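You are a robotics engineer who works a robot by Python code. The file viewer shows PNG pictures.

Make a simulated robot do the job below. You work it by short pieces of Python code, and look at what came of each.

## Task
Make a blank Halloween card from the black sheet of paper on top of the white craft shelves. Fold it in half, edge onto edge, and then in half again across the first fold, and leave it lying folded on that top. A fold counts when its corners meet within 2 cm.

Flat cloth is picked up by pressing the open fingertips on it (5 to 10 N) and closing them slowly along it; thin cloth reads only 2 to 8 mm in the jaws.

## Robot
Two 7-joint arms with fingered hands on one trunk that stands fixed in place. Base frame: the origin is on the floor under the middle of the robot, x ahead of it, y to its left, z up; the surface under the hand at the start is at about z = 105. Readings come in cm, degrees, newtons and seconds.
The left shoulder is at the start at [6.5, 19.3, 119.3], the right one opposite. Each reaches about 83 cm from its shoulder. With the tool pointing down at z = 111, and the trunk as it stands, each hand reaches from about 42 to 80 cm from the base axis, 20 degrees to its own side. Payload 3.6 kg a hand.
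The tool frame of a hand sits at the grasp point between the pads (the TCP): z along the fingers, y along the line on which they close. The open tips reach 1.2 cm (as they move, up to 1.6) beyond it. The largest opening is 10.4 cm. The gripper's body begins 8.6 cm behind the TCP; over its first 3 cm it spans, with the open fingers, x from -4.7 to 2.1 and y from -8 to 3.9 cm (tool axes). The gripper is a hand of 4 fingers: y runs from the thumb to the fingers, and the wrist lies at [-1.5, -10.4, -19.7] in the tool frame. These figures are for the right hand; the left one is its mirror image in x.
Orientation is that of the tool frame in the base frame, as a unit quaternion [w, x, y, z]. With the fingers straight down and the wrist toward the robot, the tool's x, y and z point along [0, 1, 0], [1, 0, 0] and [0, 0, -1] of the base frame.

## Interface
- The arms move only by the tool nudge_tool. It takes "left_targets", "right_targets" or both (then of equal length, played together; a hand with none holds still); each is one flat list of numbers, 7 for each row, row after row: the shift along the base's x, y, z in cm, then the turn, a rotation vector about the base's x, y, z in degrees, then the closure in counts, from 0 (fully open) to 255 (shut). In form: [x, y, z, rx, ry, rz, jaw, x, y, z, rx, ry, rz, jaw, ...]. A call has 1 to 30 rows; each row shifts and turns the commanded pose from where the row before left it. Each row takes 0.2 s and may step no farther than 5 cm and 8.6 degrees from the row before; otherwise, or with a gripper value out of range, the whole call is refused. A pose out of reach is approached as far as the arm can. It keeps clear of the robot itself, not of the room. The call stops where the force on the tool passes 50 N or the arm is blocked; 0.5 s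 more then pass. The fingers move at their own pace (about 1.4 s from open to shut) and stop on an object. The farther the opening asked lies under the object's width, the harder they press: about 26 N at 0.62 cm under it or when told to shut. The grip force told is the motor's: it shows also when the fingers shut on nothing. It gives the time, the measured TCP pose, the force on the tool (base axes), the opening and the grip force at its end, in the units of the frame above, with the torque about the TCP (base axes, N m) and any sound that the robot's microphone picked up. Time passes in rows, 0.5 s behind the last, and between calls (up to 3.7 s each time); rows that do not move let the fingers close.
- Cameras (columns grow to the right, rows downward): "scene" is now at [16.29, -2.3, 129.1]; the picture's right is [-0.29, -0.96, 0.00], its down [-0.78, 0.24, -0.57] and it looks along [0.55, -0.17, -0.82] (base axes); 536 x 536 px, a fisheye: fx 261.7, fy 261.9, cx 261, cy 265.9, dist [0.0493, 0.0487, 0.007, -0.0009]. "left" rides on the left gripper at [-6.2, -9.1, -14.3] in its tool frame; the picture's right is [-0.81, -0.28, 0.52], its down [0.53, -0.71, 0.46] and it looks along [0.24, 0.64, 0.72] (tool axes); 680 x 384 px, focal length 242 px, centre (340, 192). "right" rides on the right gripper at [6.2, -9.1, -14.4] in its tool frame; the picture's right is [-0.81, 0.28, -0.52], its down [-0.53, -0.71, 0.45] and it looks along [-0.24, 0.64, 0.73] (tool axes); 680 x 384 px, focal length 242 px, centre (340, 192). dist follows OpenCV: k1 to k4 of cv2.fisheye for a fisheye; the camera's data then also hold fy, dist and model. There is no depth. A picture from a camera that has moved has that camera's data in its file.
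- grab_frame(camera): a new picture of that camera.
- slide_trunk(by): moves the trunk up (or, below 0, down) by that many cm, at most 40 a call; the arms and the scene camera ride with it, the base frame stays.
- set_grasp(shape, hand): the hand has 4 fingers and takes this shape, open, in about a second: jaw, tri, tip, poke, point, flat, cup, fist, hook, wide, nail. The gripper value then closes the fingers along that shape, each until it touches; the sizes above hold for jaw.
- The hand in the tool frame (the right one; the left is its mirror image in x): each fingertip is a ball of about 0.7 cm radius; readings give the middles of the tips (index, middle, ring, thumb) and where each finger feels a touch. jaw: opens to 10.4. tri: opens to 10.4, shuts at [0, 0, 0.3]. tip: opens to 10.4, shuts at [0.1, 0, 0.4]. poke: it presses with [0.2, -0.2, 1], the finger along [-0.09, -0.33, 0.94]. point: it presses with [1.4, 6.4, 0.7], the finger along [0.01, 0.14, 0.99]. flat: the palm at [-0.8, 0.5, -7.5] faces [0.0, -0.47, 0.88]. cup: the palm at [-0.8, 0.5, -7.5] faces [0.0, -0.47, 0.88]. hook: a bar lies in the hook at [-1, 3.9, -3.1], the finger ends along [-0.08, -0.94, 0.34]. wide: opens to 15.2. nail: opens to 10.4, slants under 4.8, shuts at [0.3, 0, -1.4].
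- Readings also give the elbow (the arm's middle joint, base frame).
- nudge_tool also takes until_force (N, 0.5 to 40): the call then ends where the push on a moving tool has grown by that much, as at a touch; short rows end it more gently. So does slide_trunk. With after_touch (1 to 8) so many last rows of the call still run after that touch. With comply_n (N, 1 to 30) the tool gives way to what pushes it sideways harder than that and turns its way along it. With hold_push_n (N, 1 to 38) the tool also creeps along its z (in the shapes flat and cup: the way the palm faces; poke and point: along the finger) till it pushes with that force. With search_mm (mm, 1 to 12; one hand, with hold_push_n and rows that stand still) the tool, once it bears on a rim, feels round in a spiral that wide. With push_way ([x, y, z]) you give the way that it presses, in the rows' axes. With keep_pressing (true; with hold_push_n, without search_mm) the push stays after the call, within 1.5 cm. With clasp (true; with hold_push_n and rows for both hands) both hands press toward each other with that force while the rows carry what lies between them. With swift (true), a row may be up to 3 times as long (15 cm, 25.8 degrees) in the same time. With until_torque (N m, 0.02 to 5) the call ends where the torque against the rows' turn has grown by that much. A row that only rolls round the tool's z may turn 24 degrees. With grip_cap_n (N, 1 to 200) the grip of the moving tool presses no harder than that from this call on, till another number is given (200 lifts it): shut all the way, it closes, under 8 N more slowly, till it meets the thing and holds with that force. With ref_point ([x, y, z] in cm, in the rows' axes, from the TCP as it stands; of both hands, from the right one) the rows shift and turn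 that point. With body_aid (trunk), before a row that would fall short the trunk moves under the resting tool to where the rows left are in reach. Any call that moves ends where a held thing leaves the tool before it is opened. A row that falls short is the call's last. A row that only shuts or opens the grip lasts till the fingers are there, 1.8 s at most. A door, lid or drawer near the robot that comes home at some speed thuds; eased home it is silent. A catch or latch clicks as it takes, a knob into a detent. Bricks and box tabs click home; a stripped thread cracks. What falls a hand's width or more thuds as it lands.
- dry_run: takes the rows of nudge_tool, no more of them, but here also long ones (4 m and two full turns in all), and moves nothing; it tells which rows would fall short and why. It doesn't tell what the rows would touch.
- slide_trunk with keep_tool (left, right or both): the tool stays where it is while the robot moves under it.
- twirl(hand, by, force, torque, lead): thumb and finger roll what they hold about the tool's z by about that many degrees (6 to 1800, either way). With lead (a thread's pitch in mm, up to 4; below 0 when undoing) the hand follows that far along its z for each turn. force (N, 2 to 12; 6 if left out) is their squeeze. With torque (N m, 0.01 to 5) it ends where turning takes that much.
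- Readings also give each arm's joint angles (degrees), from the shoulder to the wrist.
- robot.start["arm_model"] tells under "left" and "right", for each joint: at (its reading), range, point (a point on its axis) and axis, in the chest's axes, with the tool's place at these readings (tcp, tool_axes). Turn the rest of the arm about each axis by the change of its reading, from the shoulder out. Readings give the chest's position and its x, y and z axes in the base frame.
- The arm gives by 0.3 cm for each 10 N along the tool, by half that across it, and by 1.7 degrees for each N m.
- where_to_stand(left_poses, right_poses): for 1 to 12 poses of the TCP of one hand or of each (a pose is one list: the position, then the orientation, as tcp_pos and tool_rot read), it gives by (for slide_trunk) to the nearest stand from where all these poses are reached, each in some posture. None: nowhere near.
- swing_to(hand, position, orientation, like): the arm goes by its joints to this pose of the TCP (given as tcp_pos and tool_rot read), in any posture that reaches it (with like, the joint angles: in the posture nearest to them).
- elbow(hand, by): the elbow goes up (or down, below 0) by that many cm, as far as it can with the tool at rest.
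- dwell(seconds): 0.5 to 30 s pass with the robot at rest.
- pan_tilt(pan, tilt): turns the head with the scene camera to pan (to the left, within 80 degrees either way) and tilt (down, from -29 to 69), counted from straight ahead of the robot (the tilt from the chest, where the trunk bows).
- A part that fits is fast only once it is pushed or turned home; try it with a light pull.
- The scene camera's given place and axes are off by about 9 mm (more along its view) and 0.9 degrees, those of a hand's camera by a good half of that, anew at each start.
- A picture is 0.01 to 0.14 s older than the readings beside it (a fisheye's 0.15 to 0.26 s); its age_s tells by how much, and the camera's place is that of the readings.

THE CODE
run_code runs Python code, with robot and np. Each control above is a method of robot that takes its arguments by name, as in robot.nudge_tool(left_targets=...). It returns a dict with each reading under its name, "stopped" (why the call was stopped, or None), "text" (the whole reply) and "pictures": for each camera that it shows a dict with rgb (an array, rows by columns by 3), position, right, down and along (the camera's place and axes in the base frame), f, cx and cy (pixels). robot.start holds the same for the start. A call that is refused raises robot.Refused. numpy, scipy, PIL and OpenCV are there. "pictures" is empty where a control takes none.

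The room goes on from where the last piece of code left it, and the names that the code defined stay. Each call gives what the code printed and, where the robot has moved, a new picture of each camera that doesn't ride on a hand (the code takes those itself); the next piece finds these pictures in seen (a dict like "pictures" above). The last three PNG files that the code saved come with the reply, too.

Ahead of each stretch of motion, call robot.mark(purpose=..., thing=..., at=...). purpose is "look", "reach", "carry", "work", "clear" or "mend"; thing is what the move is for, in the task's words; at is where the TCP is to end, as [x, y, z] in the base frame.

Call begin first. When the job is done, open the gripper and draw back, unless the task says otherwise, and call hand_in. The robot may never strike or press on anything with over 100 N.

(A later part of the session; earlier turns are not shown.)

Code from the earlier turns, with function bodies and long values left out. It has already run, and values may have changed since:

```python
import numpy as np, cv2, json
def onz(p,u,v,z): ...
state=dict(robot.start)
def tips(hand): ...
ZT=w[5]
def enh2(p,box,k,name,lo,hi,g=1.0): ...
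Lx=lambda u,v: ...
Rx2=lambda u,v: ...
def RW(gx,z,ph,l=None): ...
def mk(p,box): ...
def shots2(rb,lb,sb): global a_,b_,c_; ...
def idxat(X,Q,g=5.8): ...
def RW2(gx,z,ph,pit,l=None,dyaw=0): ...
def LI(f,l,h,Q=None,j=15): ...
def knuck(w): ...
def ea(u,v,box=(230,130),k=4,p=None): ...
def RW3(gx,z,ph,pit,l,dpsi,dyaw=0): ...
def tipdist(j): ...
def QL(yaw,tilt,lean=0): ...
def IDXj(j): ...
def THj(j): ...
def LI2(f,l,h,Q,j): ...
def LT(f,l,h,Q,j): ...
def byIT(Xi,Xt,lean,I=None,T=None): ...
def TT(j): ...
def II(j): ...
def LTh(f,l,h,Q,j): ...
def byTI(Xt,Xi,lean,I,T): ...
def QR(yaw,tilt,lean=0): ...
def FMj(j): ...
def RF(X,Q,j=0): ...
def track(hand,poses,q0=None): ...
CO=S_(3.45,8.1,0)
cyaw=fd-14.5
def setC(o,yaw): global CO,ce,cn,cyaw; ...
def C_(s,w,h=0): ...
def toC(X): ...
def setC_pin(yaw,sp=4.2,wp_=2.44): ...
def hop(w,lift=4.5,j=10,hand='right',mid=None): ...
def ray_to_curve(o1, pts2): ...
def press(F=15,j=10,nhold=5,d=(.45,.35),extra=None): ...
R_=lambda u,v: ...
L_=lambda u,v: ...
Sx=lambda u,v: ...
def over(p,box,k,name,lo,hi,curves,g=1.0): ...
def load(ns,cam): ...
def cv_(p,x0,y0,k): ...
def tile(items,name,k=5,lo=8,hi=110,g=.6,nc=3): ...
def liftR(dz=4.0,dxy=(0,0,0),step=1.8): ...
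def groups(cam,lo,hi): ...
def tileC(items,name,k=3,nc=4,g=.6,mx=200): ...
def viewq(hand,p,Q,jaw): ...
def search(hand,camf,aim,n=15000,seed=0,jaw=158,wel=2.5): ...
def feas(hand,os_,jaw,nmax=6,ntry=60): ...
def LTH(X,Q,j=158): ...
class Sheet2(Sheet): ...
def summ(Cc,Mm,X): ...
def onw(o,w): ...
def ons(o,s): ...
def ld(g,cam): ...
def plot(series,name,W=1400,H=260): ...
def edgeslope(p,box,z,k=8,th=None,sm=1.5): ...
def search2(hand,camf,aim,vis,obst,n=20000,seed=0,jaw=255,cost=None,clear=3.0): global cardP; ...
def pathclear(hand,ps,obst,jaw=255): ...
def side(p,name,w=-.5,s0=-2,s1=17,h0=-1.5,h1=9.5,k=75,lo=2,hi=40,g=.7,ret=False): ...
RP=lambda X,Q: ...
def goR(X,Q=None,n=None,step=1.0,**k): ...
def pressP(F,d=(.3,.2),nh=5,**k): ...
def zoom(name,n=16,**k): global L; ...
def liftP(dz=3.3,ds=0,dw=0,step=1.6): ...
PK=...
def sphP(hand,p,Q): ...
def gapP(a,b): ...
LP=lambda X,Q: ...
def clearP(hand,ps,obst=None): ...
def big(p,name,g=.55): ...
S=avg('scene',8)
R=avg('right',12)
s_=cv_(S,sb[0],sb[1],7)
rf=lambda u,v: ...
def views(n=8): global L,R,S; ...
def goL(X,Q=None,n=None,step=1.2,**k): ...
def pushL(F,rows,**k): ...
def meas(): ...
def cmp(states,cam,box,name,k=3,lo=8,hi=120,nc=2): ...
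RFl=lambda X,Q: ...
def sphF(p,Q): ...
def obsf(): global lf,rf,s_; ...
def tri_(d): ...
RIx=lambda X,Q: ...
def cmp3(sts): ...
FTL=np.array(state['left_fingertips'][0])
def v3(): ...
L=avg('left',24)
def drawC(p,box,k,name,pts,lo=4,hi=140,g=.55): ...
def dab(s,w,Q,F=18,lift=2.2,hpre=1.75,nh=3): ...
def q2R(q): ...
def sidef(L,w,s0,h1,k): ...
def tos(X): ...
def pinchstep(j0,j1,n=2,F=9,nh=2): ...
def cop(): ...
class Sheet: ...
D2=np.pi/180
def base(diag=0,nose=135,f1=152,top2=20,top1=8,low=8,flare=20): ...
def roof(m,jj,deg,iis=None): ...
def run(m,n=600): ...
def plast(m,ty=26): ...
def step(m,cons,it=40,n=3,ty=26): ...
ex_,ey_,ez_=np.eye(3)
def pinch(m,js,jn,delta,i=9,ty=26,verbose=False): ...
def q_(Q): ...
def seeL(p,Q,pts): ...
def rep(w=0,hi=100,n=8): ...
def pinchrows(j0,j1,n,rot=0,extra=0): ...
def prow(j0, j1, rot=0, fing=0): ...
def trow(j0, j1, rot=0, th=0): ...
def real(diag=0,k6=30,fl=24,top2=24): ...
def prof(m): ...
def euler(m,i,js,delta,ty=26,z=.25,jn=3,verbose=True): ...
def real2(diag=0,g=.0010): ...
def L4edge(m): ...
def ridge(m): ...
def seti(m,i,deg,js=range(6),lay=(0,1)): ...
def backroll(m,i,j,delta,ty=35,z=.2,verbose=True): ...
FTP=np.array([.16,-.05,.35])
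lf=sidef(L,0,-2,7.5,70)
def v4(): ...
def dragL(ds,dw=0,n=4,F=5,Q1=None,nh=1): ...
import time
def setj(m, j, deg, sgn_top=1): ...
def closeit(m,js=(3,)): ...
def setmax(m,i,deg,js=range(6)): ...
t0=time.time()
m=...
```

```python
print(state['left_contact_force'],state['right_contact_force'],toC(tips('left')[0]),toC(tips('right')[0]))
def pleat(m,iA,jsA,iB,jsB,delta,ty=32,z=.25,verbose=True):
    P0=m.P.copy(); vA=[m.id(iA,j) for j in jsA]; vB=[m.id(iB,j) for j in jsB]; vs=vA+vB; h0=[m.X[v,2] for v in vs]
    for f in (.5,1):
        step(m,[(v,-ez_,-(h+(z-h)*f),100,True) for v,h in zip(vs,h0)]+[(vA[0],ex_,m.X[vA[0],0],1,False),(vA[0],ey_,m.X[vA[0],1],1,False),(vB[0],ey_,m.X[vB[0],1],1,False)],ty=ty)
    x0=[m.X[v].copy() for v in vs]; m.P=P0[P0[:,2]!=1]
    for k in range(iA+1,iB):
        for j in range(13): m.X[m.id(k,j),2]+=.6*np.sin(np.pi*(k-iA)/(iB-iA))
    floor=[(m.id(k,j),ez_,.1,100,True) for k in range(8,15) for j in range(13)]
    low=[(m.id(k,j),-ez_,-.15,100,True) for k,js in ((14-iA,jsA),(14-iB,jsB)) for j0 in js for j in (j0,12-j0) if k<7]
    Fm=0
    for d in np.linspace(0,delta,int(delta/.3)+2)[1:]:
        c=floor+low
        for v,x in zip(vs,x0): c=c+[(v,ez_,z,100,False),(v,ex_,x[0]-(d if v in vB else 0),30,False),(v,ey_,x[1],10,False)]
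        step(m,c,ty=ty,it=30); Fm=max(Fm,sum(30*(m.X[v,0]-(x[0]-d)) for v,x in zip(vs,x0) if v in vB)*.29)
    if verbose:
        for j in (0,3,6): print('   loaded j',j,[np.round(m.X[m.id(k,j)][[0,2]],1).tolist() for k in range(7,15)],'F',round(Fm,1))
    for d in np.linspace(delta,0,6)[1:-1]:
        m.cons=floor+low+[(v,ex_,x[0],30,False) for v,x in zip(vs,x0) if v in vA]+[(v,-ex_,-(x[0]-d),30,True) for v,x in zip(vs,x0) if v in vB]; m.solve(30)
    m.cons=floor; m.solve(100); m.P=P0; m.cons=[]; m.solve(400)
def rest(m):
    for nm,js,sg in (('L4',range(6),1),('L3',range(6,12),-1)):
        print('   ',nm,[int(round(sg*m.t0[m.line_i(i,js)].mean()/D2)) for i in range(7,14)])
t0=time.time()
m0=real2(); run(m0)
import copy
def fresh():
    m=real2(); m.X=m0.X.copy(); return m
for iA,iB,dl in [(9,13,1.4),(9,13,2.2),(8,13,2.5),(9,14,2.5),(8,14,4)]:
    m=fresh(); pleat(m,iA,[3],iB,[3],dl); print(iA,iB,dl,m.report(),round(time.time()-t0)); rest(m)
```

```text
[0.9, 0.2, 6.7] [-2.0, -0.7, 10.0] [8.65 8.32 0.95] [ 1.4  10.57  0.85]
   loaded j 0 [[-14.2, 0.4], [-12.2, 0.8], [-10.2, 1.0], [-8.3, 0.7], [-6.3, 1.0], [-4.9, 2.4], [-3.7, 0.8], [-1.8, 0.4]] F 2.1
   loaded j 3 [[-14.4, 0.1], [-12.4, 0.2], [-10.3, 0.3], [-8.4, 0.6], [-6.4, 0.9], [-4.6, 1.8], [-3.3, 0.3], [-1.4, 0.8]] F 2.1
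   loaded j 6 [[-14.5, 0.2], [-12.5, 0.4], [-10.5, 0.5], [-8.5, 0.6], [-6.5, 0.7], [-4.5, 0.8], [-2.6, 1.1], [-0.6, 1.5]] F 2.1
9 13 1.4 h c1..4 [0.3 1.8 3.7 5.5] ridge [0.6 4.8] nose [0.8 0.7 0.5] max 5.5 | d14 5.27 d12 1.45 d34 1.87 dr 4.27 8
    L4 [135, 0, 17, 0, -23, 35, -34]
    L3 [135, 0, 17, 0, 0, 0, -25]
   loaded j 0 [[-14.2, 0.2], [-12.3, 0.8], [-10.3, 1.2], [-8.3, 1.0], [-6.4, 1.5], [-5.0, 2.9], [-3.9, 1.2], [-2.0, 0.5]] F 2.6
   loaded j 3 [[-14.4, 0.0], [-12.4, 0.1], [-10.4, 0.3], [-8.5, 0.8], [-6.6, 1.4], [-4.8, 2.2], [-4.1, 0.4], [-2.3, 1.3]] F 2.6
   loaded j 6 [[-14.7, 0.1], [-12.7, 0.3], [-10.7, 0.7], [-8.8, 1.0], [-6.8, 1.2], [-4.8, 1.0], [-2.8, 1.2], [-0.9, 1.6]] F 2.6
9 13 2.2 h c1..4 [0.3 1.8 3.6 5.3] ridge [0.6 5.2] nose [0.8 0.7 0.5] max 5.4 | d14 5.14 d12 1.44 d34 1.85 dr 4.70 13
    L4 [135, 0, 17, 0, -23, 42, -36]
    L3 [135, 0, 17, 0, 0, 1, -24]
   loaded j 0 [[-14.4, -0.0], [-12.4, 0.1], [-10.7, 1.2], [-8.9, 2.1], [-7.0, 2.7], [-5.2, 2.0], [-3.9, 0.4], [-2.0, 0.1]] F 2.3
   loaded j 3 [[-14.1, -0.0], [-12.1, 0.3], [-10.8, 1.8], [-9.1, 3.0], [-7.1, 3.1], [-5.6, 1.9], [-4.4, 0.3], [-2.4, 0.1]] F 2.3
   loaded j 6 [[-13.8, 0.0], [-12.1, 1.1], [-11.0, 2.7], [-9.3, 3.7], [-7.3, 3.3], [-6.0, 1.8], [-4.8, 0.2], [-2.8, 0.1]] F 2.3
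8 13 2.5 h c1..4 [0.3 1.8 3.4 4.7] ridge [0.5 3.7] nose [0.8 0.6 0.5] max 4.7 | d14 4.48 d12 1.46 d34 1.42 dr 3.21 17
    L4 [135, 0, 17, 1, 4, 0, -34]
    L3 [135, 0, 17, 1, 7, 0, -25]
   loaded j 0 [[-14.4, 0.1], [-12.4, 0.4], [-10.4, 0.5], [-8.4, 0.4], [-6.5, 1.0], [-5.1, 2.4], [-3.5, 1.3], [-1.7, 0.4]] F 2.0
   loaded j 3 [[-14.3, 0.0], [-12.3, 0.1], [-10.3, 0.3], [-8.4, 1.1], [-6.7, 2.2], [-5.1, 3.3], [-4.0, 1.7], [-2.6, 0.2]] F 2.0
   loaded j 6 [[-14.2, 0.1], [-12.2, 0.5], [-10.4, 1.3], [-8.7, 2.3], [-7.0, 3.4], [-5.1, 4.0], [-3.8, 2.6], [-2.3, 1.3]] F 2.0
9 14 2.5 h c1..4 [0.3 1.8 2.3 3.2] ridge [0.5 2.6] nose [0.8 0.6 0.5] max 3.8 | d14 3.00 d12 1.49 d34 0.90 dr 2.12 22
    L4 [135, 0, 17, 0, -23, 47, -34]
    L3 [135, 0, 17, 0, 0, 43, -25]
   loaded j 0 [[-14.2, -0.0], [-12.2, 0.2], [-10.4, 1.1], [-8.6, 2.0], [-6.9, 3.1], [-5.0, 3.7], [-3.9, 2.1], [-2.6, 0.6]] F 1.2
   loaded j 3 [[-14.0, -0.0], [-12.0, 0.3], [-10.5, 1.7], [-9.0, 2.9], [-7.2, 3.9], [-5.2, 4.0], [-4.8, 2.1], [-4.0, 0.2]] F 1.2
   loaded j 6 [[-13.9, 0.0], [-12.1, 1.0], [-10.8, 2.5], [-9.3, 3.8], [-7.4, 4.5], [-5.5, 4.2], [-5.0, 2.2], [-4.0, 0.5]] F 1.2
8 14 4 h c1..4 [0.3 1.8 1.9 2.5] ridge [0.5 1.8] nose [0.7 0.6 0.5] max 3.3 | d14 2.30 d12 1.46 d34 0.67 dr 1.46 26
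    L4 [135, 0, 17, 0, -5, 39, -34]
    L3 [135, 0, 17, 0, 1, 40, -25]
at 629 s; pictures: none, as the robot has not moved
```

```python
def pleat2(m,A,B,delta,ty=32,z=.22,verbose=True,dy=0):
    # A,B: lists of (i,j) vertices held down; first of each also fixed in x,y
    P0=m.P.copy(); vA=[m.id(*a) for a in A]; vB=[m.id(*b) for b in B]; vs=vA+vB; h0=[m.X[v,2] for v in vs]
    iA=max(a[0] for a in A); iB=min(b[0] for b in B)
    for f in (.5,1):
        step(m,[(v,-ez_,-(h+(z-h)*f),100,True) for v,h in zip(vs,h0)]+[(vA[0],ex_,m.X[vA[0],0],1,False),(vA[0],ey_,m.X[vA[0],1],1,False),(vB[0],ey_,m.X[vB[0],1],1,False)],ty=ty)
    xa=m.X[vA[0]].copy(); xb=m.X[vB[0]].copy(); m.P=P0[P0[:,2]!=1]
    for k in range(iA+1,iB):
        for j in range(13): m.X[m.id(k,j),2]+=.8*np.sin(np.pi*(k-iA)/(iB-iA))
    floor=[(m.id(k,j),ez_,.1,100,True) for k in range(8,15) for j in range(13)]
    low=[(m.id(14-k,j),-ez_,-.15,100,True) for k,j0 in (A[0],B[0]) for j in (j0,12-j0) if k>7]
    hold=[(v,-ez_,-z,100,True) for v in vs]+[(vA[0],ex_,xa[0],30,False),(vA[0],ey_,xa[1],10,False),(vB[0],ey_,xb[1],10,False)]
    Fm=0
    for d in np.linspace(0,delta,int(delta/.35)+2)[1:]:
        step(m,floor+low+hold+[(vB[0],ex_,xb[0]-d,30,False)],ty=ty,it=30); Fm=max(Fm,30*(m.X[vB[0],0]-(xb[0]-d))*.29)
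    if verbose:
        for j in (0,3,6): print('   loaded j',j,[np.round(m.X[m.id(k,j)][[0,2]],1).tolist() for k in range(7,15)],'F',round(Fm,1))
    for d in np.linspace(delta,0,7)[1:-1]:
        m.cons=floor+low+hold+[(vB[0],-ex_,-(xb[0]-d),30,True)]; m.solve(30)
    m.cons=floor; m.solve(100); m.P=P0; m.cons=[]; m.solve(400)
def recrease(m,ty=32):
    for j in (1,3,5):
        step(m,[(m.id(7,j),-ez_,-.1,100,True),(m.id(8,j),-ez_,-.15,100,True),(m.id(8,j+1),-ez_,-.15,100,True),(m.id(8,j-1),-ez_,-.15,100,True)],ty=ty)
    m.cons=[]; m.solve(400)
t0=time.time()
for A,B,dl in [([(7,3)],[(13,3),(14,3)],4),([(7,3)],[(13,3),(14,3)],5.5),([(8,3),(7,3)],[(13,3),(14,3)],4.5),([(7,3)],[(14,3)],6),([(7,3)],[(14,3)],7.5),([(8,3),(7,3)],[(14,3)],5.2),([(7,3)],[(12,3),(13,3)],4)]:
    m=fresh(); pleat2(m,A,B,dl); print(A,B,dl,m.report(),round(time.time()-t0)); rest(m); recrease(m); print('   recreased',m.report())
```

```text
loaded j 0 [[-13.4, 0.0], [-13.0, 2.0], [-12.4, 3.9], [-10.5, 4.6], [-8.7, 3.6], [-7.2, 2.3], [-6.2, 0.6], [-4.3, 0.2]] F 0.7
   loaded j 3 [[-13.8, 0.2], [-13.4, 2.2], [-12.5, 4.0], [-10.6, 4.3], [-8.9, 3.2], [-7.5, 1.8], [-6.2, 0.2], [-4.2, 0.1]] F 0.7
   loaded j 6 [[-14.3, 0.4], [-13.7, 2.4], [-12.7, 4.0], [-10.7, 4.0], [-9.0, 2.8], [-7.7, 1.4], [-6.1, 0.1], [-4.1, 0.1]] F 0.7
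[(7, 3)] [(13, 3), (14, 3)] 4 h c1..4 [0.3 1.8 2.2 3.7] ridge [0.5 2.4] nose [0.7 0.6 0.5] max 3.7 | d14 3.43 d12 1.47 d34 1.49 dr 1.96 4
    L4 [135, 0, 22, 8, -13, 0, -34]
    L3 [135, 0, 22, 8, 0, 0, -25]
   recreased h c1..4 [0.3 1.6 1.8 3.2] ridge [0.5 1.9] nose [0.8 0.6 0.5] max 3.2 | d14 2.89 d12 1.29 d34 1.41 dr 1.43
   loaded j 0 [[-13.4, 0.0], [-13.2, 2.0], [-13.1, 4.0], [-11.5, 5.2], [-9.9, 4.0], [-8.7, 2.4], [-7.8, 0.6], [-5.9, 0.1]] F 0.7
   loaded j 3 [[-13.8, 0.0], [-13.7, 2.0], [-13.3, 4.0], [-11.5, 4.9], [-10.1, 3.5], [-8.9, 1.9], [-7.8, 0.2], [-5.8, 0.1]] F 0.7
   loaded j 6 [[-14.3, 0.0], [-14.1, 2.0], [-13.5, 3.9], [-11.6, 4.5], [-10.2, 3.1], [-9.0, 1.5], [-7.5, 0.1], [-5.5, 0.1]] F 0.7
[(7, 3)] [(13, 3), (14, 3)] 5.5 h c1..4 [0.3 0.9 0.8 1.9] ridge [0.5 1. ] nose [0.5 0.5 0.4] max 3.2 | d14 1.93 d12 0.60 d34 1.04 dr 1.19 17
    L4 [135, 0, 23, 36, -13, 0, -34]
    L3 [135, 0, 23, 37, 0, 0, -25]
   recreased h c1..4 [0.3 1.  0.9 1.9] ridge [0.5 1.1] nose [0.4 0.4 0.4] max 3.2 | d14 2.01 d12 0.65 d34 1.08 dr 1.24
   loaded j 0 [[-13.9, -0.0], [-11.9, 0.1], [-10.7, 1.7], [-9.3, 3.2], [-7.6, 4.3], [-6.8, 2.5], [-6.3, 0.5], [-4.4, 0.1]] F 1.3
   loaded j 3 [[-14.1, -0.0], [-12.1, 0.3], [-11.0, 2.0], [-9.6, 3.4], [-7.7, 4.0], [-7.1, 2.2], [-6.5, 0.3], [-4.5, 0.1]] F 1.3
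   loaded j 6 [[-14.2, -0.0], [-12.3, 0.6], [-11.4, 2.4], [-9.9, 3.7], [-7.9, 3.8], [-7.4, 1.9], [-6.5, 0.1], [-4.5, 0.1]] F 1.3
[(8, 3), (7, 3)] [(13, 3), (14, 3)] 4.5 h c1..4 [0.3 1.8 2.  2.5] ridge [0.5 1.7] nose [0.7 0.5 0.4] max 4.6 | d14 2.77 d12 1.51 d34 0.50 dr 1.96 26
    L4 [135, -16, 17, 3, 52, 0, -35]
    L3 [135, -16, 17, 3, 54, 0, -32]
   recreased h c1..4 [0.3 1.8 2.  2.5] ridge [0.5 1.7] nose [0.7 0.5 0.4] max 4.6 | d14 2.77 d12 1.51 d34 0.50 dr 1.96
   loaded j 0 [[-13.3, -0.0], [-12.8, 1.9], [-12.4, 3.9], [-10.9, 5.2], [-8.9, 5.6], [-7.3, 4.4], [-6.4, 2.6], [-5.1, 1.1]] F 0.5
   loaded j 3 [[-13.8, 0.2], [-13.3, 2.2], [-12.8, 4.1], [-11.2, 5.3], [-9.2, 5.4], [-7.8, 3.9], [-7.3, 2.0], [-6.4, 0.2]] F 0.5
   loaded j 6 [[-14.3, 0.5], [-13.8, 2.4], [-13.1, 4.3], [-11.4, 5.3], [-9.4, 5.1], [-8.2, 3.5], [-7.5, 1.6], [-6.2, 0.1]] F 0.5
[(7, 3)] [(14, 3)] 6 h c1..4 [0.3 1.8 2.5 3.5] ridge [0.5 2.7] nose [0.8 0.6 0.5] max 3.5 | d14 3.27 d12 1.47 d34 1.06 dr 2.21 35
    L4 [135, 0, 17, 1, 13, 0, -34]
    L3 [135, 0, 17, 2, 14, 0, -25]
   recreased h c1..4 [0.3 1.7 1.7 2.7] ridge [0.5 1.7] nose [0.8 0.7 0.5] max 2.7 | d14 2.40 d12 1.36 d34 1.01 dr 1.28
   loaded j 0 [[-13.4, -0.0], [-12.9, 1.9], [-12.5, 3.9], [-11.1, 5.3], [-9.2, 5.9], [-7.9, 4.4], [-7.4, 2.5], [-6.5, 0.7]] F 0.5
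   loaded j 3 [[-13.8, 0.2], [-13.3, 2.2], [-12.8, 4.1], [-11.3, 5.4], [-9.4, 5.9], [-8.4, 4.2], [-8.4, 2.2], [-7.9, 0.2]] F 0.5
   loaded j 6 [[-14.1, 0.5], [-13.7, 2.4], [-13.1, 4.3], [-11.5, 5.6], [-9.5, 5.8], [-8.8, 3.9], [-8.8, 1.9], [-7.9, 0.1]] F 0.5
[(7, 3)] [(14, 3)] 7.5 h c1..4 [0.3 1.  1.  1.4] ridge [0.3 0.9] nose [0.7 0.6 0.5] max 3.1 | d14 1.44 d12 0.65 d34 0.42 dr 1.08 50
    L4 [135, 0, 17, 1, 38, 0, -34]
    L3 [135, 0, 17, 2, 39, 0, -25]
   recreased h c1..4 [0.3 1.5 1.5 2.1] ridge [0.5 1.5] nose [0.6 0.5 0.4] max 3.5 | d14 2.05 d12 1.20 d34 0.61 dr 1.40
   loaded j 0 [[-14.0, -0.0], [-12.1, 0.2], [-10.3, 1.1], [-8.5, 2.1], [-6.9, 3.2], [-5.0, 4.0], [-4.4, 2.0], [-3.7, 0.2]] F 1.2
   loaded j 3 [[-14.0, -0.0], [-12.0, 0.3], [-10.5, 1.6], [-8.9, 2.8], [-7.2, 3.9], [-5.2, 4.1], [-5.4, 2.1], [-5.3, 0.1]] F 1.2
   loaded j 6 [[-14.0, -0.0], [-12.2, 0.8], [-10.8, 2.3], [-9.3, 3.6], [-7.4, 4.4], [-5.5, 4.1], [-5.6, 2.1], [-5.3, 0.2]] F 1.2
[(8, 3), (7, 3)] [(14, 3)] 5.2 h c1..4 [0.3 1.1 1.2 1.6] ridge [0.3 1.1] nose [0.7 0.6 0.5] max 3.5 | d14 1.74 d12 0.72 d34 0.34 dr 1.38 62
    L4 [135, 0, 17, 0, -3, 60, -34]
    L3 [135, 0, 17, 0, 1, 61, -25]
   recreased h c1..4 [0.3 1.4 1.6 2. ] ridge [0.5 1.6] nose [0.6 0.5 0.5] max 3.9 | d14 2.16 d12 1.07 d34 0.48 dr 1.71
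   loaded j 0 [[-13.4, 0.0], [-13.2, 2.0], [-12.7, 4.0], [-10.8, 3.3], [-9.6, 1.7], [-7.8, 0.7], [-5.9, 0.1], [-4.2, 1.0]] F 0.9
   loaded j 3 [[-13.8, 0.0], [-13.5, 2.0], [-12.7, 3.8], [-11.0, 2.8], [-9.7, 1.3], [-8.0, 0.2], [-6.0, 0.1], [-4.2, 1.1]] F 0.9
   loaded j 6 [[-14.2, 0.0], [-13.7, 2.0], [-12.7, 3.6], [-11.2, 2.3], [-9.8, 0.9], [-7.9, 0.1], [-5.9, 0.1], [-4.1, 1.0]] F 0.9
[(7, 3)] [(12, 3), (13, 3)] 4 h c1..4 [0.3 1.  1.1 2.4] ridge [0.5 1.2] nose [0.5 0.4 0.3] max 3.1 | d14 2.54 d12 0.64 d34 1.35 dr 1.49 74
    L4 [135, 0, 61, 0, -23, 0, -34]
    L3 [135, 0, 65, 0, 0, 0, -25]
   recreased h c1..4 [0.3 1.  1.1 2.5] ridge [0.6 1.5] nose [0.3 0.3 0.3] max 3.0 | d14 2.68 d12 0.71 d34 1.41 dr 1.59
at 629 s; pictures: none, as the robot has not moved
```

```python
def f4():
    global s_,lf,rf
    s_=cv_(S,228,110,8); rf=cv_(R,40,120,3.2); lf=cv_(L,240,110,2.8)
f4()
tri_({'nR':(s_(960,607),lf(499,270)),'nL':(s_(487,707),lf(337,752))})
for nm,o,hs in (('ridge top',rf(895,315),(1,2,3)),('ridge low',rf(885,378),(0,.3,.6)),('ridge near',rf(622,844),(.3,)),('far edge',rf(695,245),(1,2,3)),('S farleft',s_(137,380),(0.5,1.5,2.5,3.5))):
    print(nm,[toC(onz(*o,ZT+h)).tolist() for h in hs])
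print(CO,cyaw,FTP,FTL)
print(state['left_joint angles'],state['right_joint angles'])
big(S,'s.png'); big(R,'r.png'); big(L,'l.png')
```

```text
nR [ 42.92 -24.87 105.11] [13.81 12.42  0.34] [0.05, 0.05]
nL [ 40.84 -13.86 106.69] [15.5   1.34  1.92] [0.07, 0.07]
ridge top [[-0.92, 7.99, 1.0], [0.34, 8.88, 2.0], [1.6, 9.76, 3.0]]
ridge low [[0.41, 8.56, 0.0], [0.72, 8.79, 0.3], [1.04, 9.02, 0.6]]
ridge near [[10.84, 11.58, 0.3]]
far edge [[-0.95, 0.45, 1.0], [0.31, 1.99, 2.0], [1.58, 3.54, 3.0]]
S farleft [[1.33, -0.35, 0.5], [2.95, -0.8, 1.5], [4.57, -1.25, 2.5], [6.19, -1.71, 3.5]]
[ 56.29 -11.98 104.77] 2.0 [ 0.16 -0.05  0.35] [-0.18  0.09  0.25]
[113.7, 12.9, -85.0, 105.8, -135.5, 52.0, -121.7] [-44.2, 106.4, 60.9, 99.3, 153.0, -25.1, -27.8]
at 629 s; pictures: s.png, r.png, l.png
```

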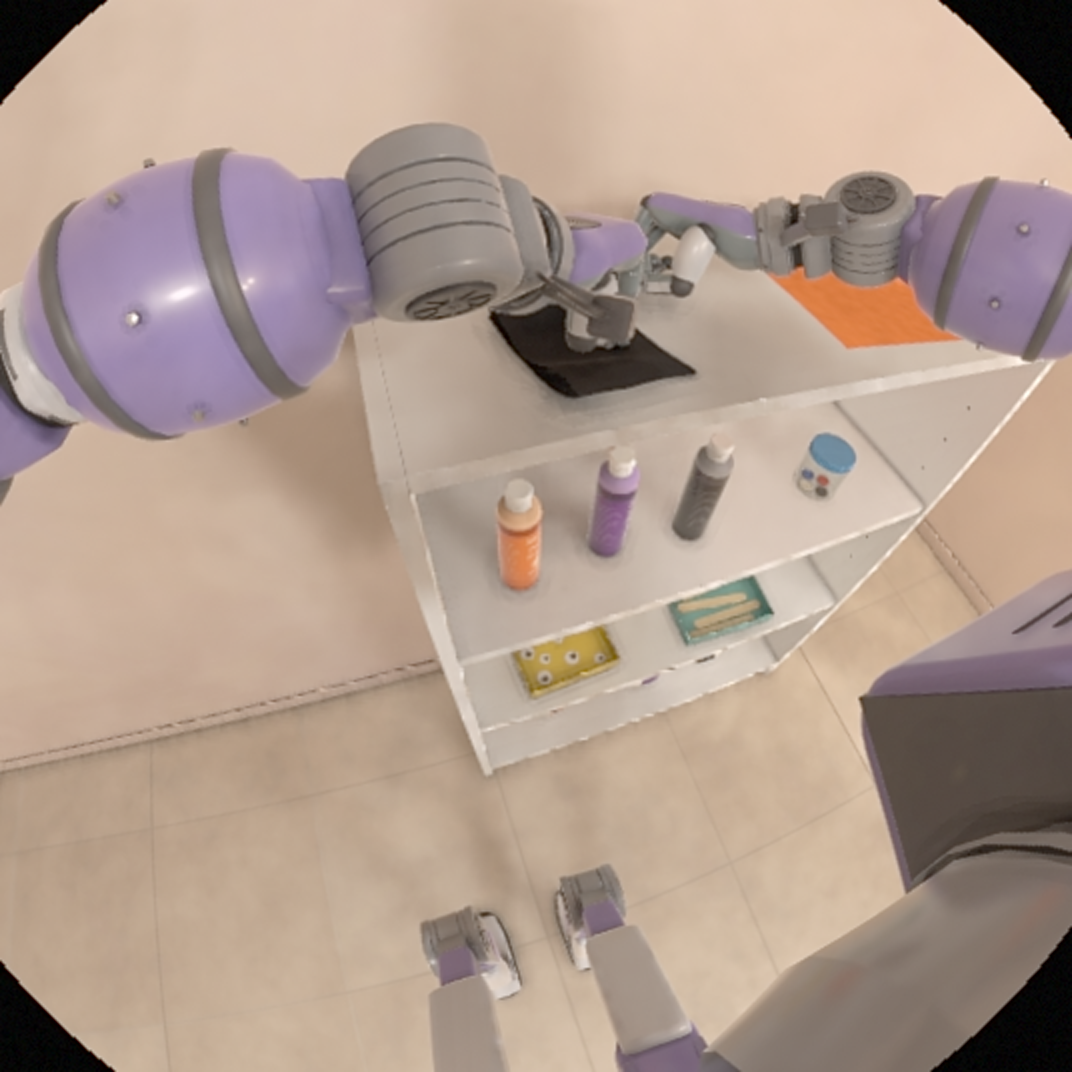

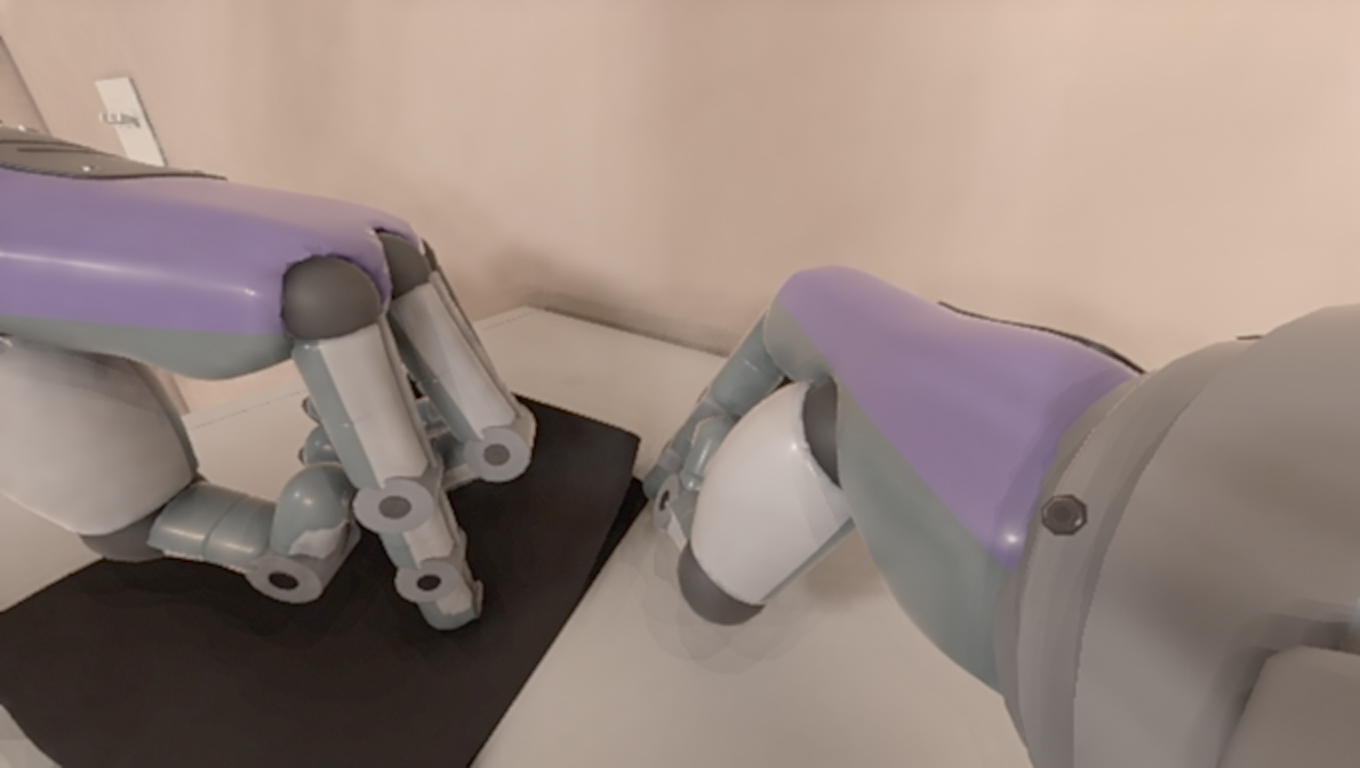

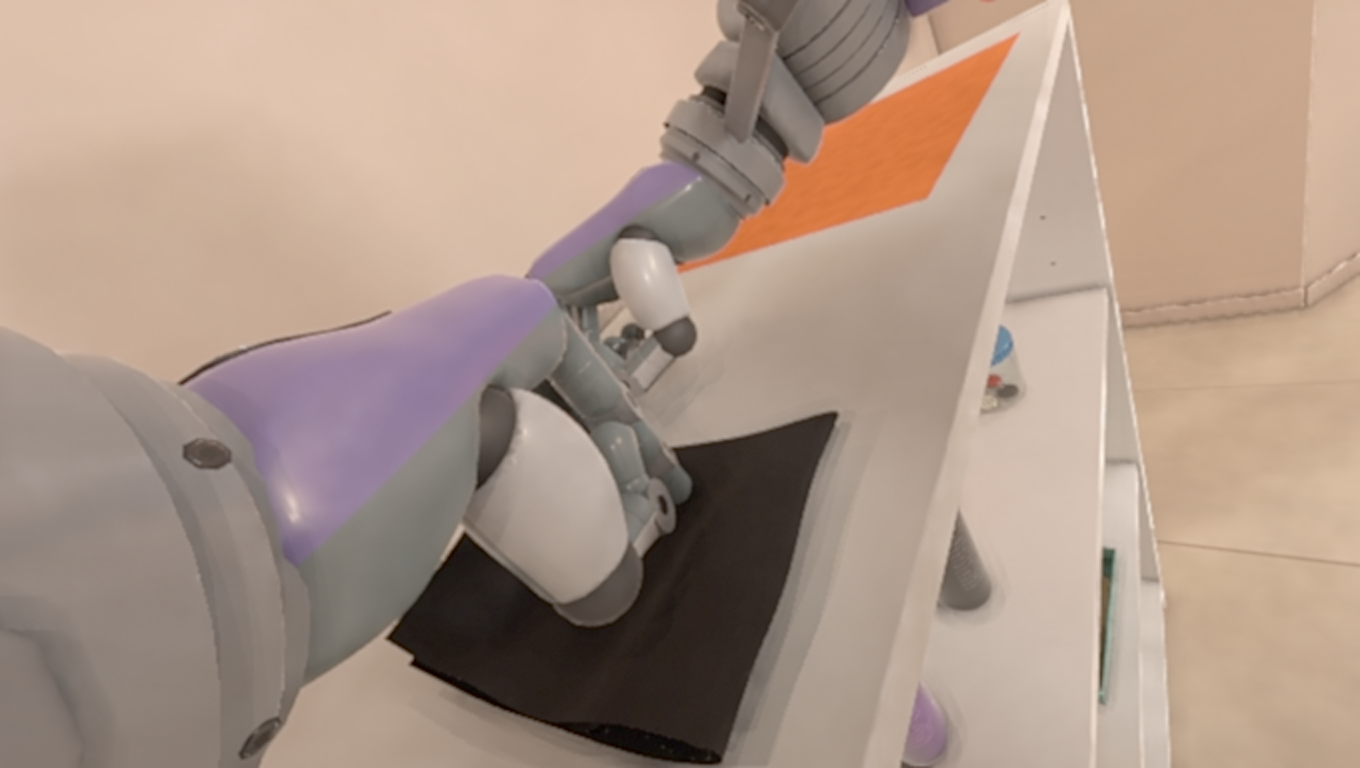

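```python
l2=lambda u,v:(L,u/2-.25,v/2-.25); r2=lambda u,v:(R,u/2-.25,v/2-.25)
tri_({'cTop':(s_(133,357),l2(387,637)),'cLow':(s_(137,385),l2(410,662))})
for nm,o,hs in (('L top',l2(387,637),(1,2,3)),('L low',l2(410,662),(0,.5,1)),('L nL',l2(720,760),(0,.5,1,1.5)),('L nR',l2(836,414),(0,.5,1)),('S nL',s_(487,707),(0,.5,1,1.5)),('S nR',s_(960,607),(0,.5,1)),('S low',s_(137,385),(0,.5,1))):
    print(nm,[onz(*o,ZT+h)[:2].round(2).tolist() for h in hs])
pts=[(tips('right')[0],'red'),(tips('left')[0],'red')]
drawC(R,(200,150,400,330),5,'r.png',pts,2,110,.55)
enh2(L,(170,290,400,384),5,'l.png',2,110,.55)
```

```text
cTop [ 52.34 -11.21 108.12] [ 3.91 -0.91  3.35] [0.68, 0.68]
cLow [ 52.44 -11.14 107.13] [ 3.81 -0.97  2.36] [0.4, 0.4]
L top [[59.4, -10.84], [57.06, -11.06], [54.73, -11.29]]
L low [[58.06, -10.67], [57.05, -10.78], [56.04, -10.89]]
L nL [[42.19, -13.87], [41.85, -13.84], [41.51, -13.82], [41.17, -13.79]]
L nR [[43.2, -25.21], [42.82, -24.71], [42.43, -24.2]]
S nL [[42.88, -14.88], [42.33, -14.62], [41.78, -14.36], [41.23, -14.1]]
S nR [[43.25, -25.13], [42.69, -24.66], [42.13, -24.19]]
S low [[55.55, -11.82], [54.74, -11.62], [53.93, -11.43]]
at 629 s; pictures: r.png, l.png
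```

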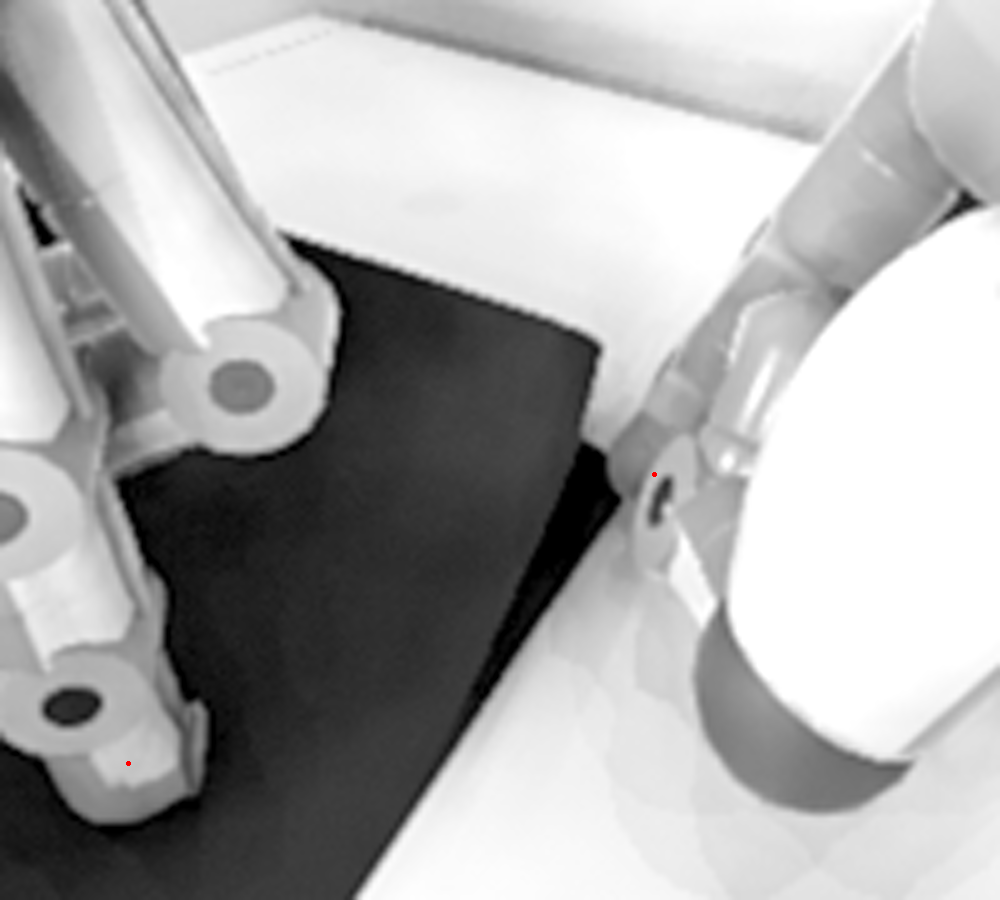

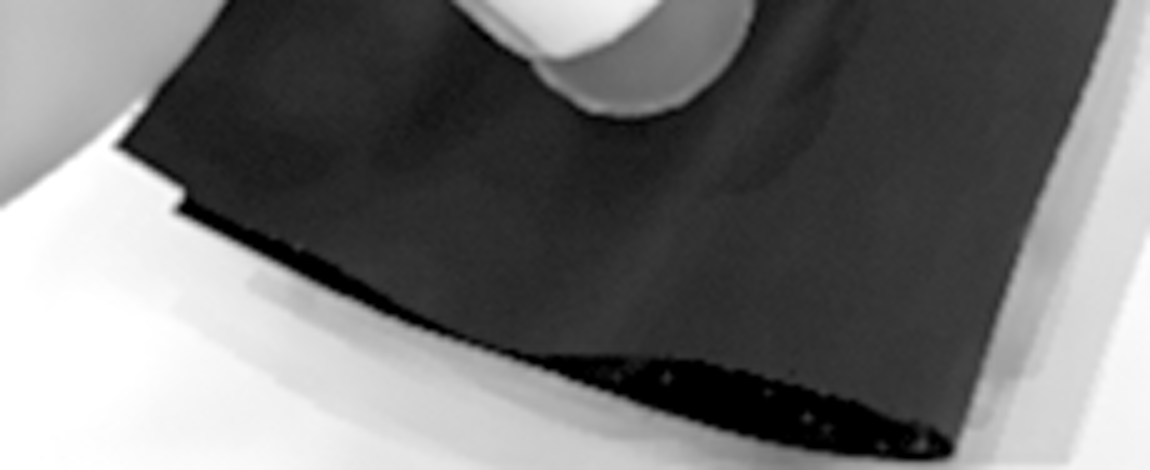

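```python
import os
print(os.cpu_count())
setC([54.8,-11.1,ZT],11)
print(toC(tips('left')[0]),toC(tips('right')[0]))
M0={}
def fresh(dg=0):
    m=real2(diag=dg)
    if dg not in M0: m.solve(500); M0[dg]=m.X.copy()
    m.X=M0[dg].copy(); return m
def brief(m):
    X=m.X; c=[X[m.id(0,0)],X[m.id(0,12)],X[m.id(14,12)],X[m.id(14,0)],X[m.id(0,6)],X[m.id(14,6)]]
    return 'd14 %.2f (plan %.1f) d12 %.2f d34 %.2f d23 %.2f dr %.2f max %.1f'%(np.linalg.norm(c[0]-c[3]),np.linalg.norm((c[0]-c[3])[:2]),np.linalg.norm(c[0]-c[1]),np.linalg.norm(c[2]-c[3]),np.linalg.norm(c[1]-c[2]),np.linalg.norm(c[4]-c[5]),X[:,2].max())+' L4 '+str([int(round(m.t0[m.line_i(i,range(6))].mean()/D2)) for i in range(7,14)])
t0=time.time()
for dg in (0,1,2):
    print(dg,'start',brief(fresh(dg)))
    for A,B,dl in [([(7,3)],[(13,3),(14,3)],5.2),([(8,3),(7,3)],[(13,3),(14,3)],3.6),([(8,2),(7,2)],[(13,1),(14,1)],3.8),([(7,2)],[(13,1),(14,1)],5.5)]:
        m=fresh(dg); pleat2(m,A,B,dl,verbose=False); print('  ',A,B,dl,brief(m),round(time.time()-t0))
        if time.time()-t0>150: break
```

```text
2
[8.56 8.01 0.95] [ 1.75 11.37  0.85]
0 start d14 4.69 (plan 1.0) d12 1.33 d34 2.16 d23 1.25 dr 2.81 max 4.9 L4 [135, 0, 17, 0, -23, 0, -34]
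   [(7, 3)] [(13, 3), (14, 3)] 5.2 d14 1.88 (plan 1.0) d12 0.63 d34 1.08 d23 1.05 dr 1.01 max 3.0 L4 [135, 0, 23, 30, -13, 0, -34] 13
   [(8, 3), (7, 3)] [(13, 3), (14, 3)] 3.6 d14 2.68 (plan 1.1) d12 1.48 d34 0.77 d23 1.17 dr 1.67 max 3.9 L4 [135, -9, 17, 2, 34, 0, -34] 17
   [(8, 2), (7, 2)] [(13, 1), (14, 1)] 3.8 d14 3.01 (plan 1.1) d12 1.48 d34 0.81 d23 1.25 dr 1.79 max 4.1 L4 [135, -8, 17, 0, 26, 6, -35] 21
   [(7, 2)] [(13, 1), (14, 1)] 5.5 d14 1.86 (plan 1.0) d12 0.61 d34 1.01 d23 1.06 dr 0.84 max 3.1 L4 [135, 0, 18, 30, -13, 0, -34] 31
1 start d14 4.76 (plan 1.1) d12 0.92 d34 0.97 d23 2.92 dr 4.22 max 5.0 L4 [135, 0, 17, 0, -23, 0, -34]
   [(7, 3)] [(13, 3), (14, 3)] 5.2 d14 1.46 (plan 1.1) d12 0.21 d34 0.82 d23 1.14 dr 1.13 max 3.0 L4 [135, 0, 21, 35, -17, 0, -34] 43
   [(8, 3), (7, 3)] [(13, 3), (14, 3)] 3.6 d14 1.86 (plan 1.4) d12 0.77 d34 0.49 d23 1.47 dr 1.51 max 3.8 L4 [135, -9, 17, 0, 47, 0, -34] 52
   [(8, 2), (7, 2)] [(13, 1), (14, 1)] 3.8 d14 3.75 (plan 1.2) d12 0.97 d34 0.52 d23 2.36 dr 3.00 max 4.4 L4 [135, -10, 17, 0, 26, 2, -36] 57
   [(7, 2)] [(13, 1), (14, 1)] 5.5 d14 1.44 (plan 1.1) d12 0.05 d34 0.82 d23 1.15 dr 0.87 max 2.9 L4 [135, 0, 18, 24, -16, 0, -34] 68
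2 start d14 3.51 (plan 0.8) d12 0.35 d34 0.69 d23 2.50 dr 3.68 max 4.3 L4 [135, 0, 17, 0, -23, 0, -34]
   [(7, 3)] [(13, 3), (14, 3)] 5.2 d14 1.40 (plan 1.3) d12 0.05 d34 0.49 d23 1.30 dr 1.14 max 3.1 L4 [135, 0, 22, 38, -16, 0, -34] 80
   [(8, 3), (7, 3)] [(13, 3), (14, 3)] 3.6 d14 1.99 (plan 1.5) d12 0.42 d34 0.36 d23 1.55 dr 1.90 max 4.0 L4 [135, -10, 17, 0, 45, 0, -35] 85
   [(8, 2), (7, 2)] [(13, 1), (14, 1)] 3.8 d14 2.48 (plan 1.1) d12 0.42 d34 0.44 d23 1.71 dr 2.31 max 3.8 L4 [135, -8, 17, 0, 27, 2, -35] 89
   [(7, 2)] [(13, 1), (14, 1)] 5.5 d14 1.55 (plan 1.4) d12 0.06 d34 0.56 d23 1.40 dr 0.98 max 3.2 L4 [135, 0, 18, 35, -20, 0, -34] 98
at 629 s; pictures: none, as the robot has not moved
```

```python
def archpts(prof,w0=0,w1=11.4):
    prof=np.array(prof); t=np.linspace(0,len(prof)-1,(len(prof)-1)*4+1)
    s=np.interp(t,range(len(prof)),prof[:,0]); h=np.interp(t,range(len(prof)),prof[:,1])
    return np.array([C_(a,w,b) for a,b in zip(s,h) for w in np.arange(w0,w1+.1,.5)])
fin=[(14,0),(13.9,1.9),(13.5,3.8),(11.8,4.7),(10.5,3.3),(9.3,1.8),(8.3,.2)]
ob=archpts(fin)
print(PK[:6],len(PK))
def clr(hand,X,Q,ob,skip=1.3):
    p=(RP if hand=='right' else LP)(X,Q)[0]; C,Rr=sphP(hand,p,Q); k=np.linalg.norm(C-X,axis=1)>skip
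    return round(float((np.linalg.norm(C[k][:,None]-ob[None],axis=2)-Rr[k][:,None]).min()),1),round(float((C[k][:,2]-Rr[k]-ZT).min()),1)
print('right')
for yaw in (45,60,75,90):
  for tilt,lean in ((10,10),(20,10),(20,25),(10,25),(0,15)):
    Q=QR(yaw,tilt,lean); a=track('right',[RP(C_(1.3,5.5,.9),Q)[:2],RP(C_(7.3,5.5,.9),Q)[:2]])
    print(yaw,tilt,lean,clr('right',C_(7.3,5.5,.9),Q,ob),a[0],a[1][1])
print('left')
for yaw in (-45,-30,-15,0):
  for tilt,lean in ((25,0),(35,0),(45,0),(35,-15),(45,-15)):
    Q=QL(yaw,tilt,lean); a=track('left',[LP(C_(14.7,5.5,.7),Q)[:2]])
    print(yaw,tilt,lean,clr('left',C_(14.7,5.5,.7),Q,ob),a[0])
```

```text
[((0.24, 0.36, 0.42), 0.8), ((0.4, 1.0, -1.5), 0.9), ((0.65, 1.9, -4.0), 0.95), ((0.8, 2.4, -6.3), 0.9), ((0.9, 2.9, -8.6), 1.2), ((-0.84, -0.23, -4.37), 0.8)] 20
right
45 10 10 (0.1, 2.0) (array([-29., 124.,  50., 100., 133., -34., -21.]), np.float64(0.0)) 0.0
45 20 10 (-0.6, 2.1) (array([-32., 117.,  52., 105., 134., -25., -26.]), np.float64(0.0)) 0.0
45 20 25 (-0.4, 2.0) (array([-43., 117.,  62.,  96., 150., -34., -33.]), np.float64(0.0)) 0.0
45 10 25 (0.5, 1.9) (array([-39., 124.,  59.,  89., 148., -44., -28.]), np.float64(0.0)) 0.0
45 0 15 (1.0, 1.8) (array([-32., 131.,  52.,  89., 139., -48., -22.]), np.float64(0.0)) 0.0
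60 10 10 (0.4, 2.0) (array([-39., 126.,  61.,  89., 143., -49., -43.]), np.float64(0.0)) 0.0
60 20 10 (-0.3, 2.1) (array([-45., 120.,  66.,  93., 148., -42., -50.]), np.float64(0.0)) 0.0
60 20 25 (0.2, 2.0) (array([-50., 124.,  69.,  82., 158., -53., -48.]), np.float64(0.0)) 0.0
60 10 25 (0.9, 1.9) (array([-46., 130.,  65.,  75., 154., -61., -44.]), np.float64(0.0)) 0.0
60 0 15 (1.2, 1.8) (array([-39., 134.,  59.,  79., 145., -60., -40.]), np.float64(0.0)) 0.0
75 10 10 (0.8, 2.0) (array([-45., 132.,  67.,  77., 149., -64., -59.]), np.float64(0.0)) 0.0
75 20 10 (0.2, 2.1) (array([-50., 127.,  71.,  79., 155., -60., -65.]), np.float64(0.0)) 0.0
75 20 25 (0.8, 2.0) (array([-54., 133.,  72.,  65., 162., -73., -59.]), np.float64(0.0)) 0.0
75 10 25 (1.5, 1.9) (array([-51., 139.,  68.,  60., 157., -79., -56.]), np.float64(0.0)) 0.0
75 0 15 (1.6, 1.8) (array([-43., 140.,  63.,  68., 148., -73., -55.]), np.float64(0.0)) 0.0
90 10 10 (1.3, 2.0) (array([-49., 139.,  70.,  63., 153., -79., -72.]), np.float64(0.0)) 0.0
90 20 10 (0.8, 2.1) (array([-54., 136.,  74.,  63., 158., -78., -76.]), np.float64(0.0)) 0.0
90 20 25 (1.5, 2.0) (array([-58., 145.,  73.,  44., 163., -93., -69.]), np.float64(0.0)) 0.0
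90 10 25 (2.0, 1.9) (array([-61., 147.,  90.,  45., 142., -98., -62.]), np.float64(0.47)) 0.0
90 0 15 (1.7, 1.8) (array([-47., 147.,  66.,  56., 150., -86., -68.]), np.float64(0.0)) 0.0
left
-45 25 0 (-0.5, 1.8) (array([ 112.,   11.,  -86.,  123., -150.,   72., -106.]), np.float64(0.0))
-45 35 0 (-0.6, 1.3) (array([ 125.,   11., -102.,  127., -164.,   66.,  -83.]), np.float64(0.45))
-45 45 0 (-0.6, 0.6) (array([  50.,   -1.,  -44.,  128., -164.,   62., -172.]), np.float64(3.29))
-45 35 -15 (0.3, 1.0) (array([ 132.,    4., -108.,  127., -164.,   73.,  -87.]), np.float64(0.01))
-45 45 -15 (0.2, 0.1) (array([ 169.,  -23., -131.,  128., -164.,   73.,  -34.]), np.float64(1.86))
-30 25 0 (-0.2, 1.8) (array([ 113.,    3.,  -88.,  121., -153.,   90.,  -94.]), np.float64(0.0))
-30 35 0 (-0.1, 1.3) (array([ 120.,    2.,  -99.,  125., -164.,   90.,  -81.]), np.float64(0.0))
-30 45 0 (0.3, 0.6) (array([ 145.,  -10., -121.,  127., -164.,   89.,  -45.]), np.float64(0.01))
-30 35 -15 (0.7, 1.0) (array([ 118.,   -3.,  -97.,  122., -164.,   97.,  -96.]), np.float64(0.0))
-30 45 -15 (0.9, 0.1) (array([ 139.,  -10., -116.,  125., -164.,   94.,  -67.]), np.float64(0.0))
-15 25 0 (0.1, 1.8) (array([ 115.,   -6.,  -89.,  116., -152.,  106.,  -83.]), np.float64(0.0))
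-15 35 0 (0.4, 1.3) (array([ 114.,   -7.,  -95.,  119., -164.,  109.,  -80.]), np.float64(0.0))
-15 45 0 (0.6, 0.6) (array([ 126.,  -12., -108.,  120., -164.,  110.,  -63.]), np.float64(0.0))
-15 35 -15 (0.6, 1.0) (array([ 118.,  -13.,  -97.,  114., -159.,  112.,  -90.]), np.float64(0.0))
-15 45 -15 (0.8, 0.1) (array([ 124.,  -14., -106.,  117., -164.,  113.,  -80.]), np.float64(0.0))
0 25 0 (0.0, 1.8) (array([ 121.,  -15.,  -92.,  107., -143.,  115.,  -70.]), np.float64(0.0))
0 35 0 (0.3, 1.3) (array([ 128.,  -19., -101.,  108., -143.,  115.,  -60.]), np.float64(0.0))
0 45 0 (0.6, 0.6) (array([ 135.,  -23., -110.,  110., -143.,  115.,  -50.]), np.float64(0.54))
0 35 -15 (0.4, 1.0) (array([ 132.,  -23., -102.,  102., -137.,  115.,  -72.]), np.float64(0.17))
0 45 -15 (0.7, 0.1) (array([ 134.,  -23., -108.,  107., -144.,  115.,  -68.]), np.float64(1.27))
at 629 s; pictures: none, as the robot has not moved
```

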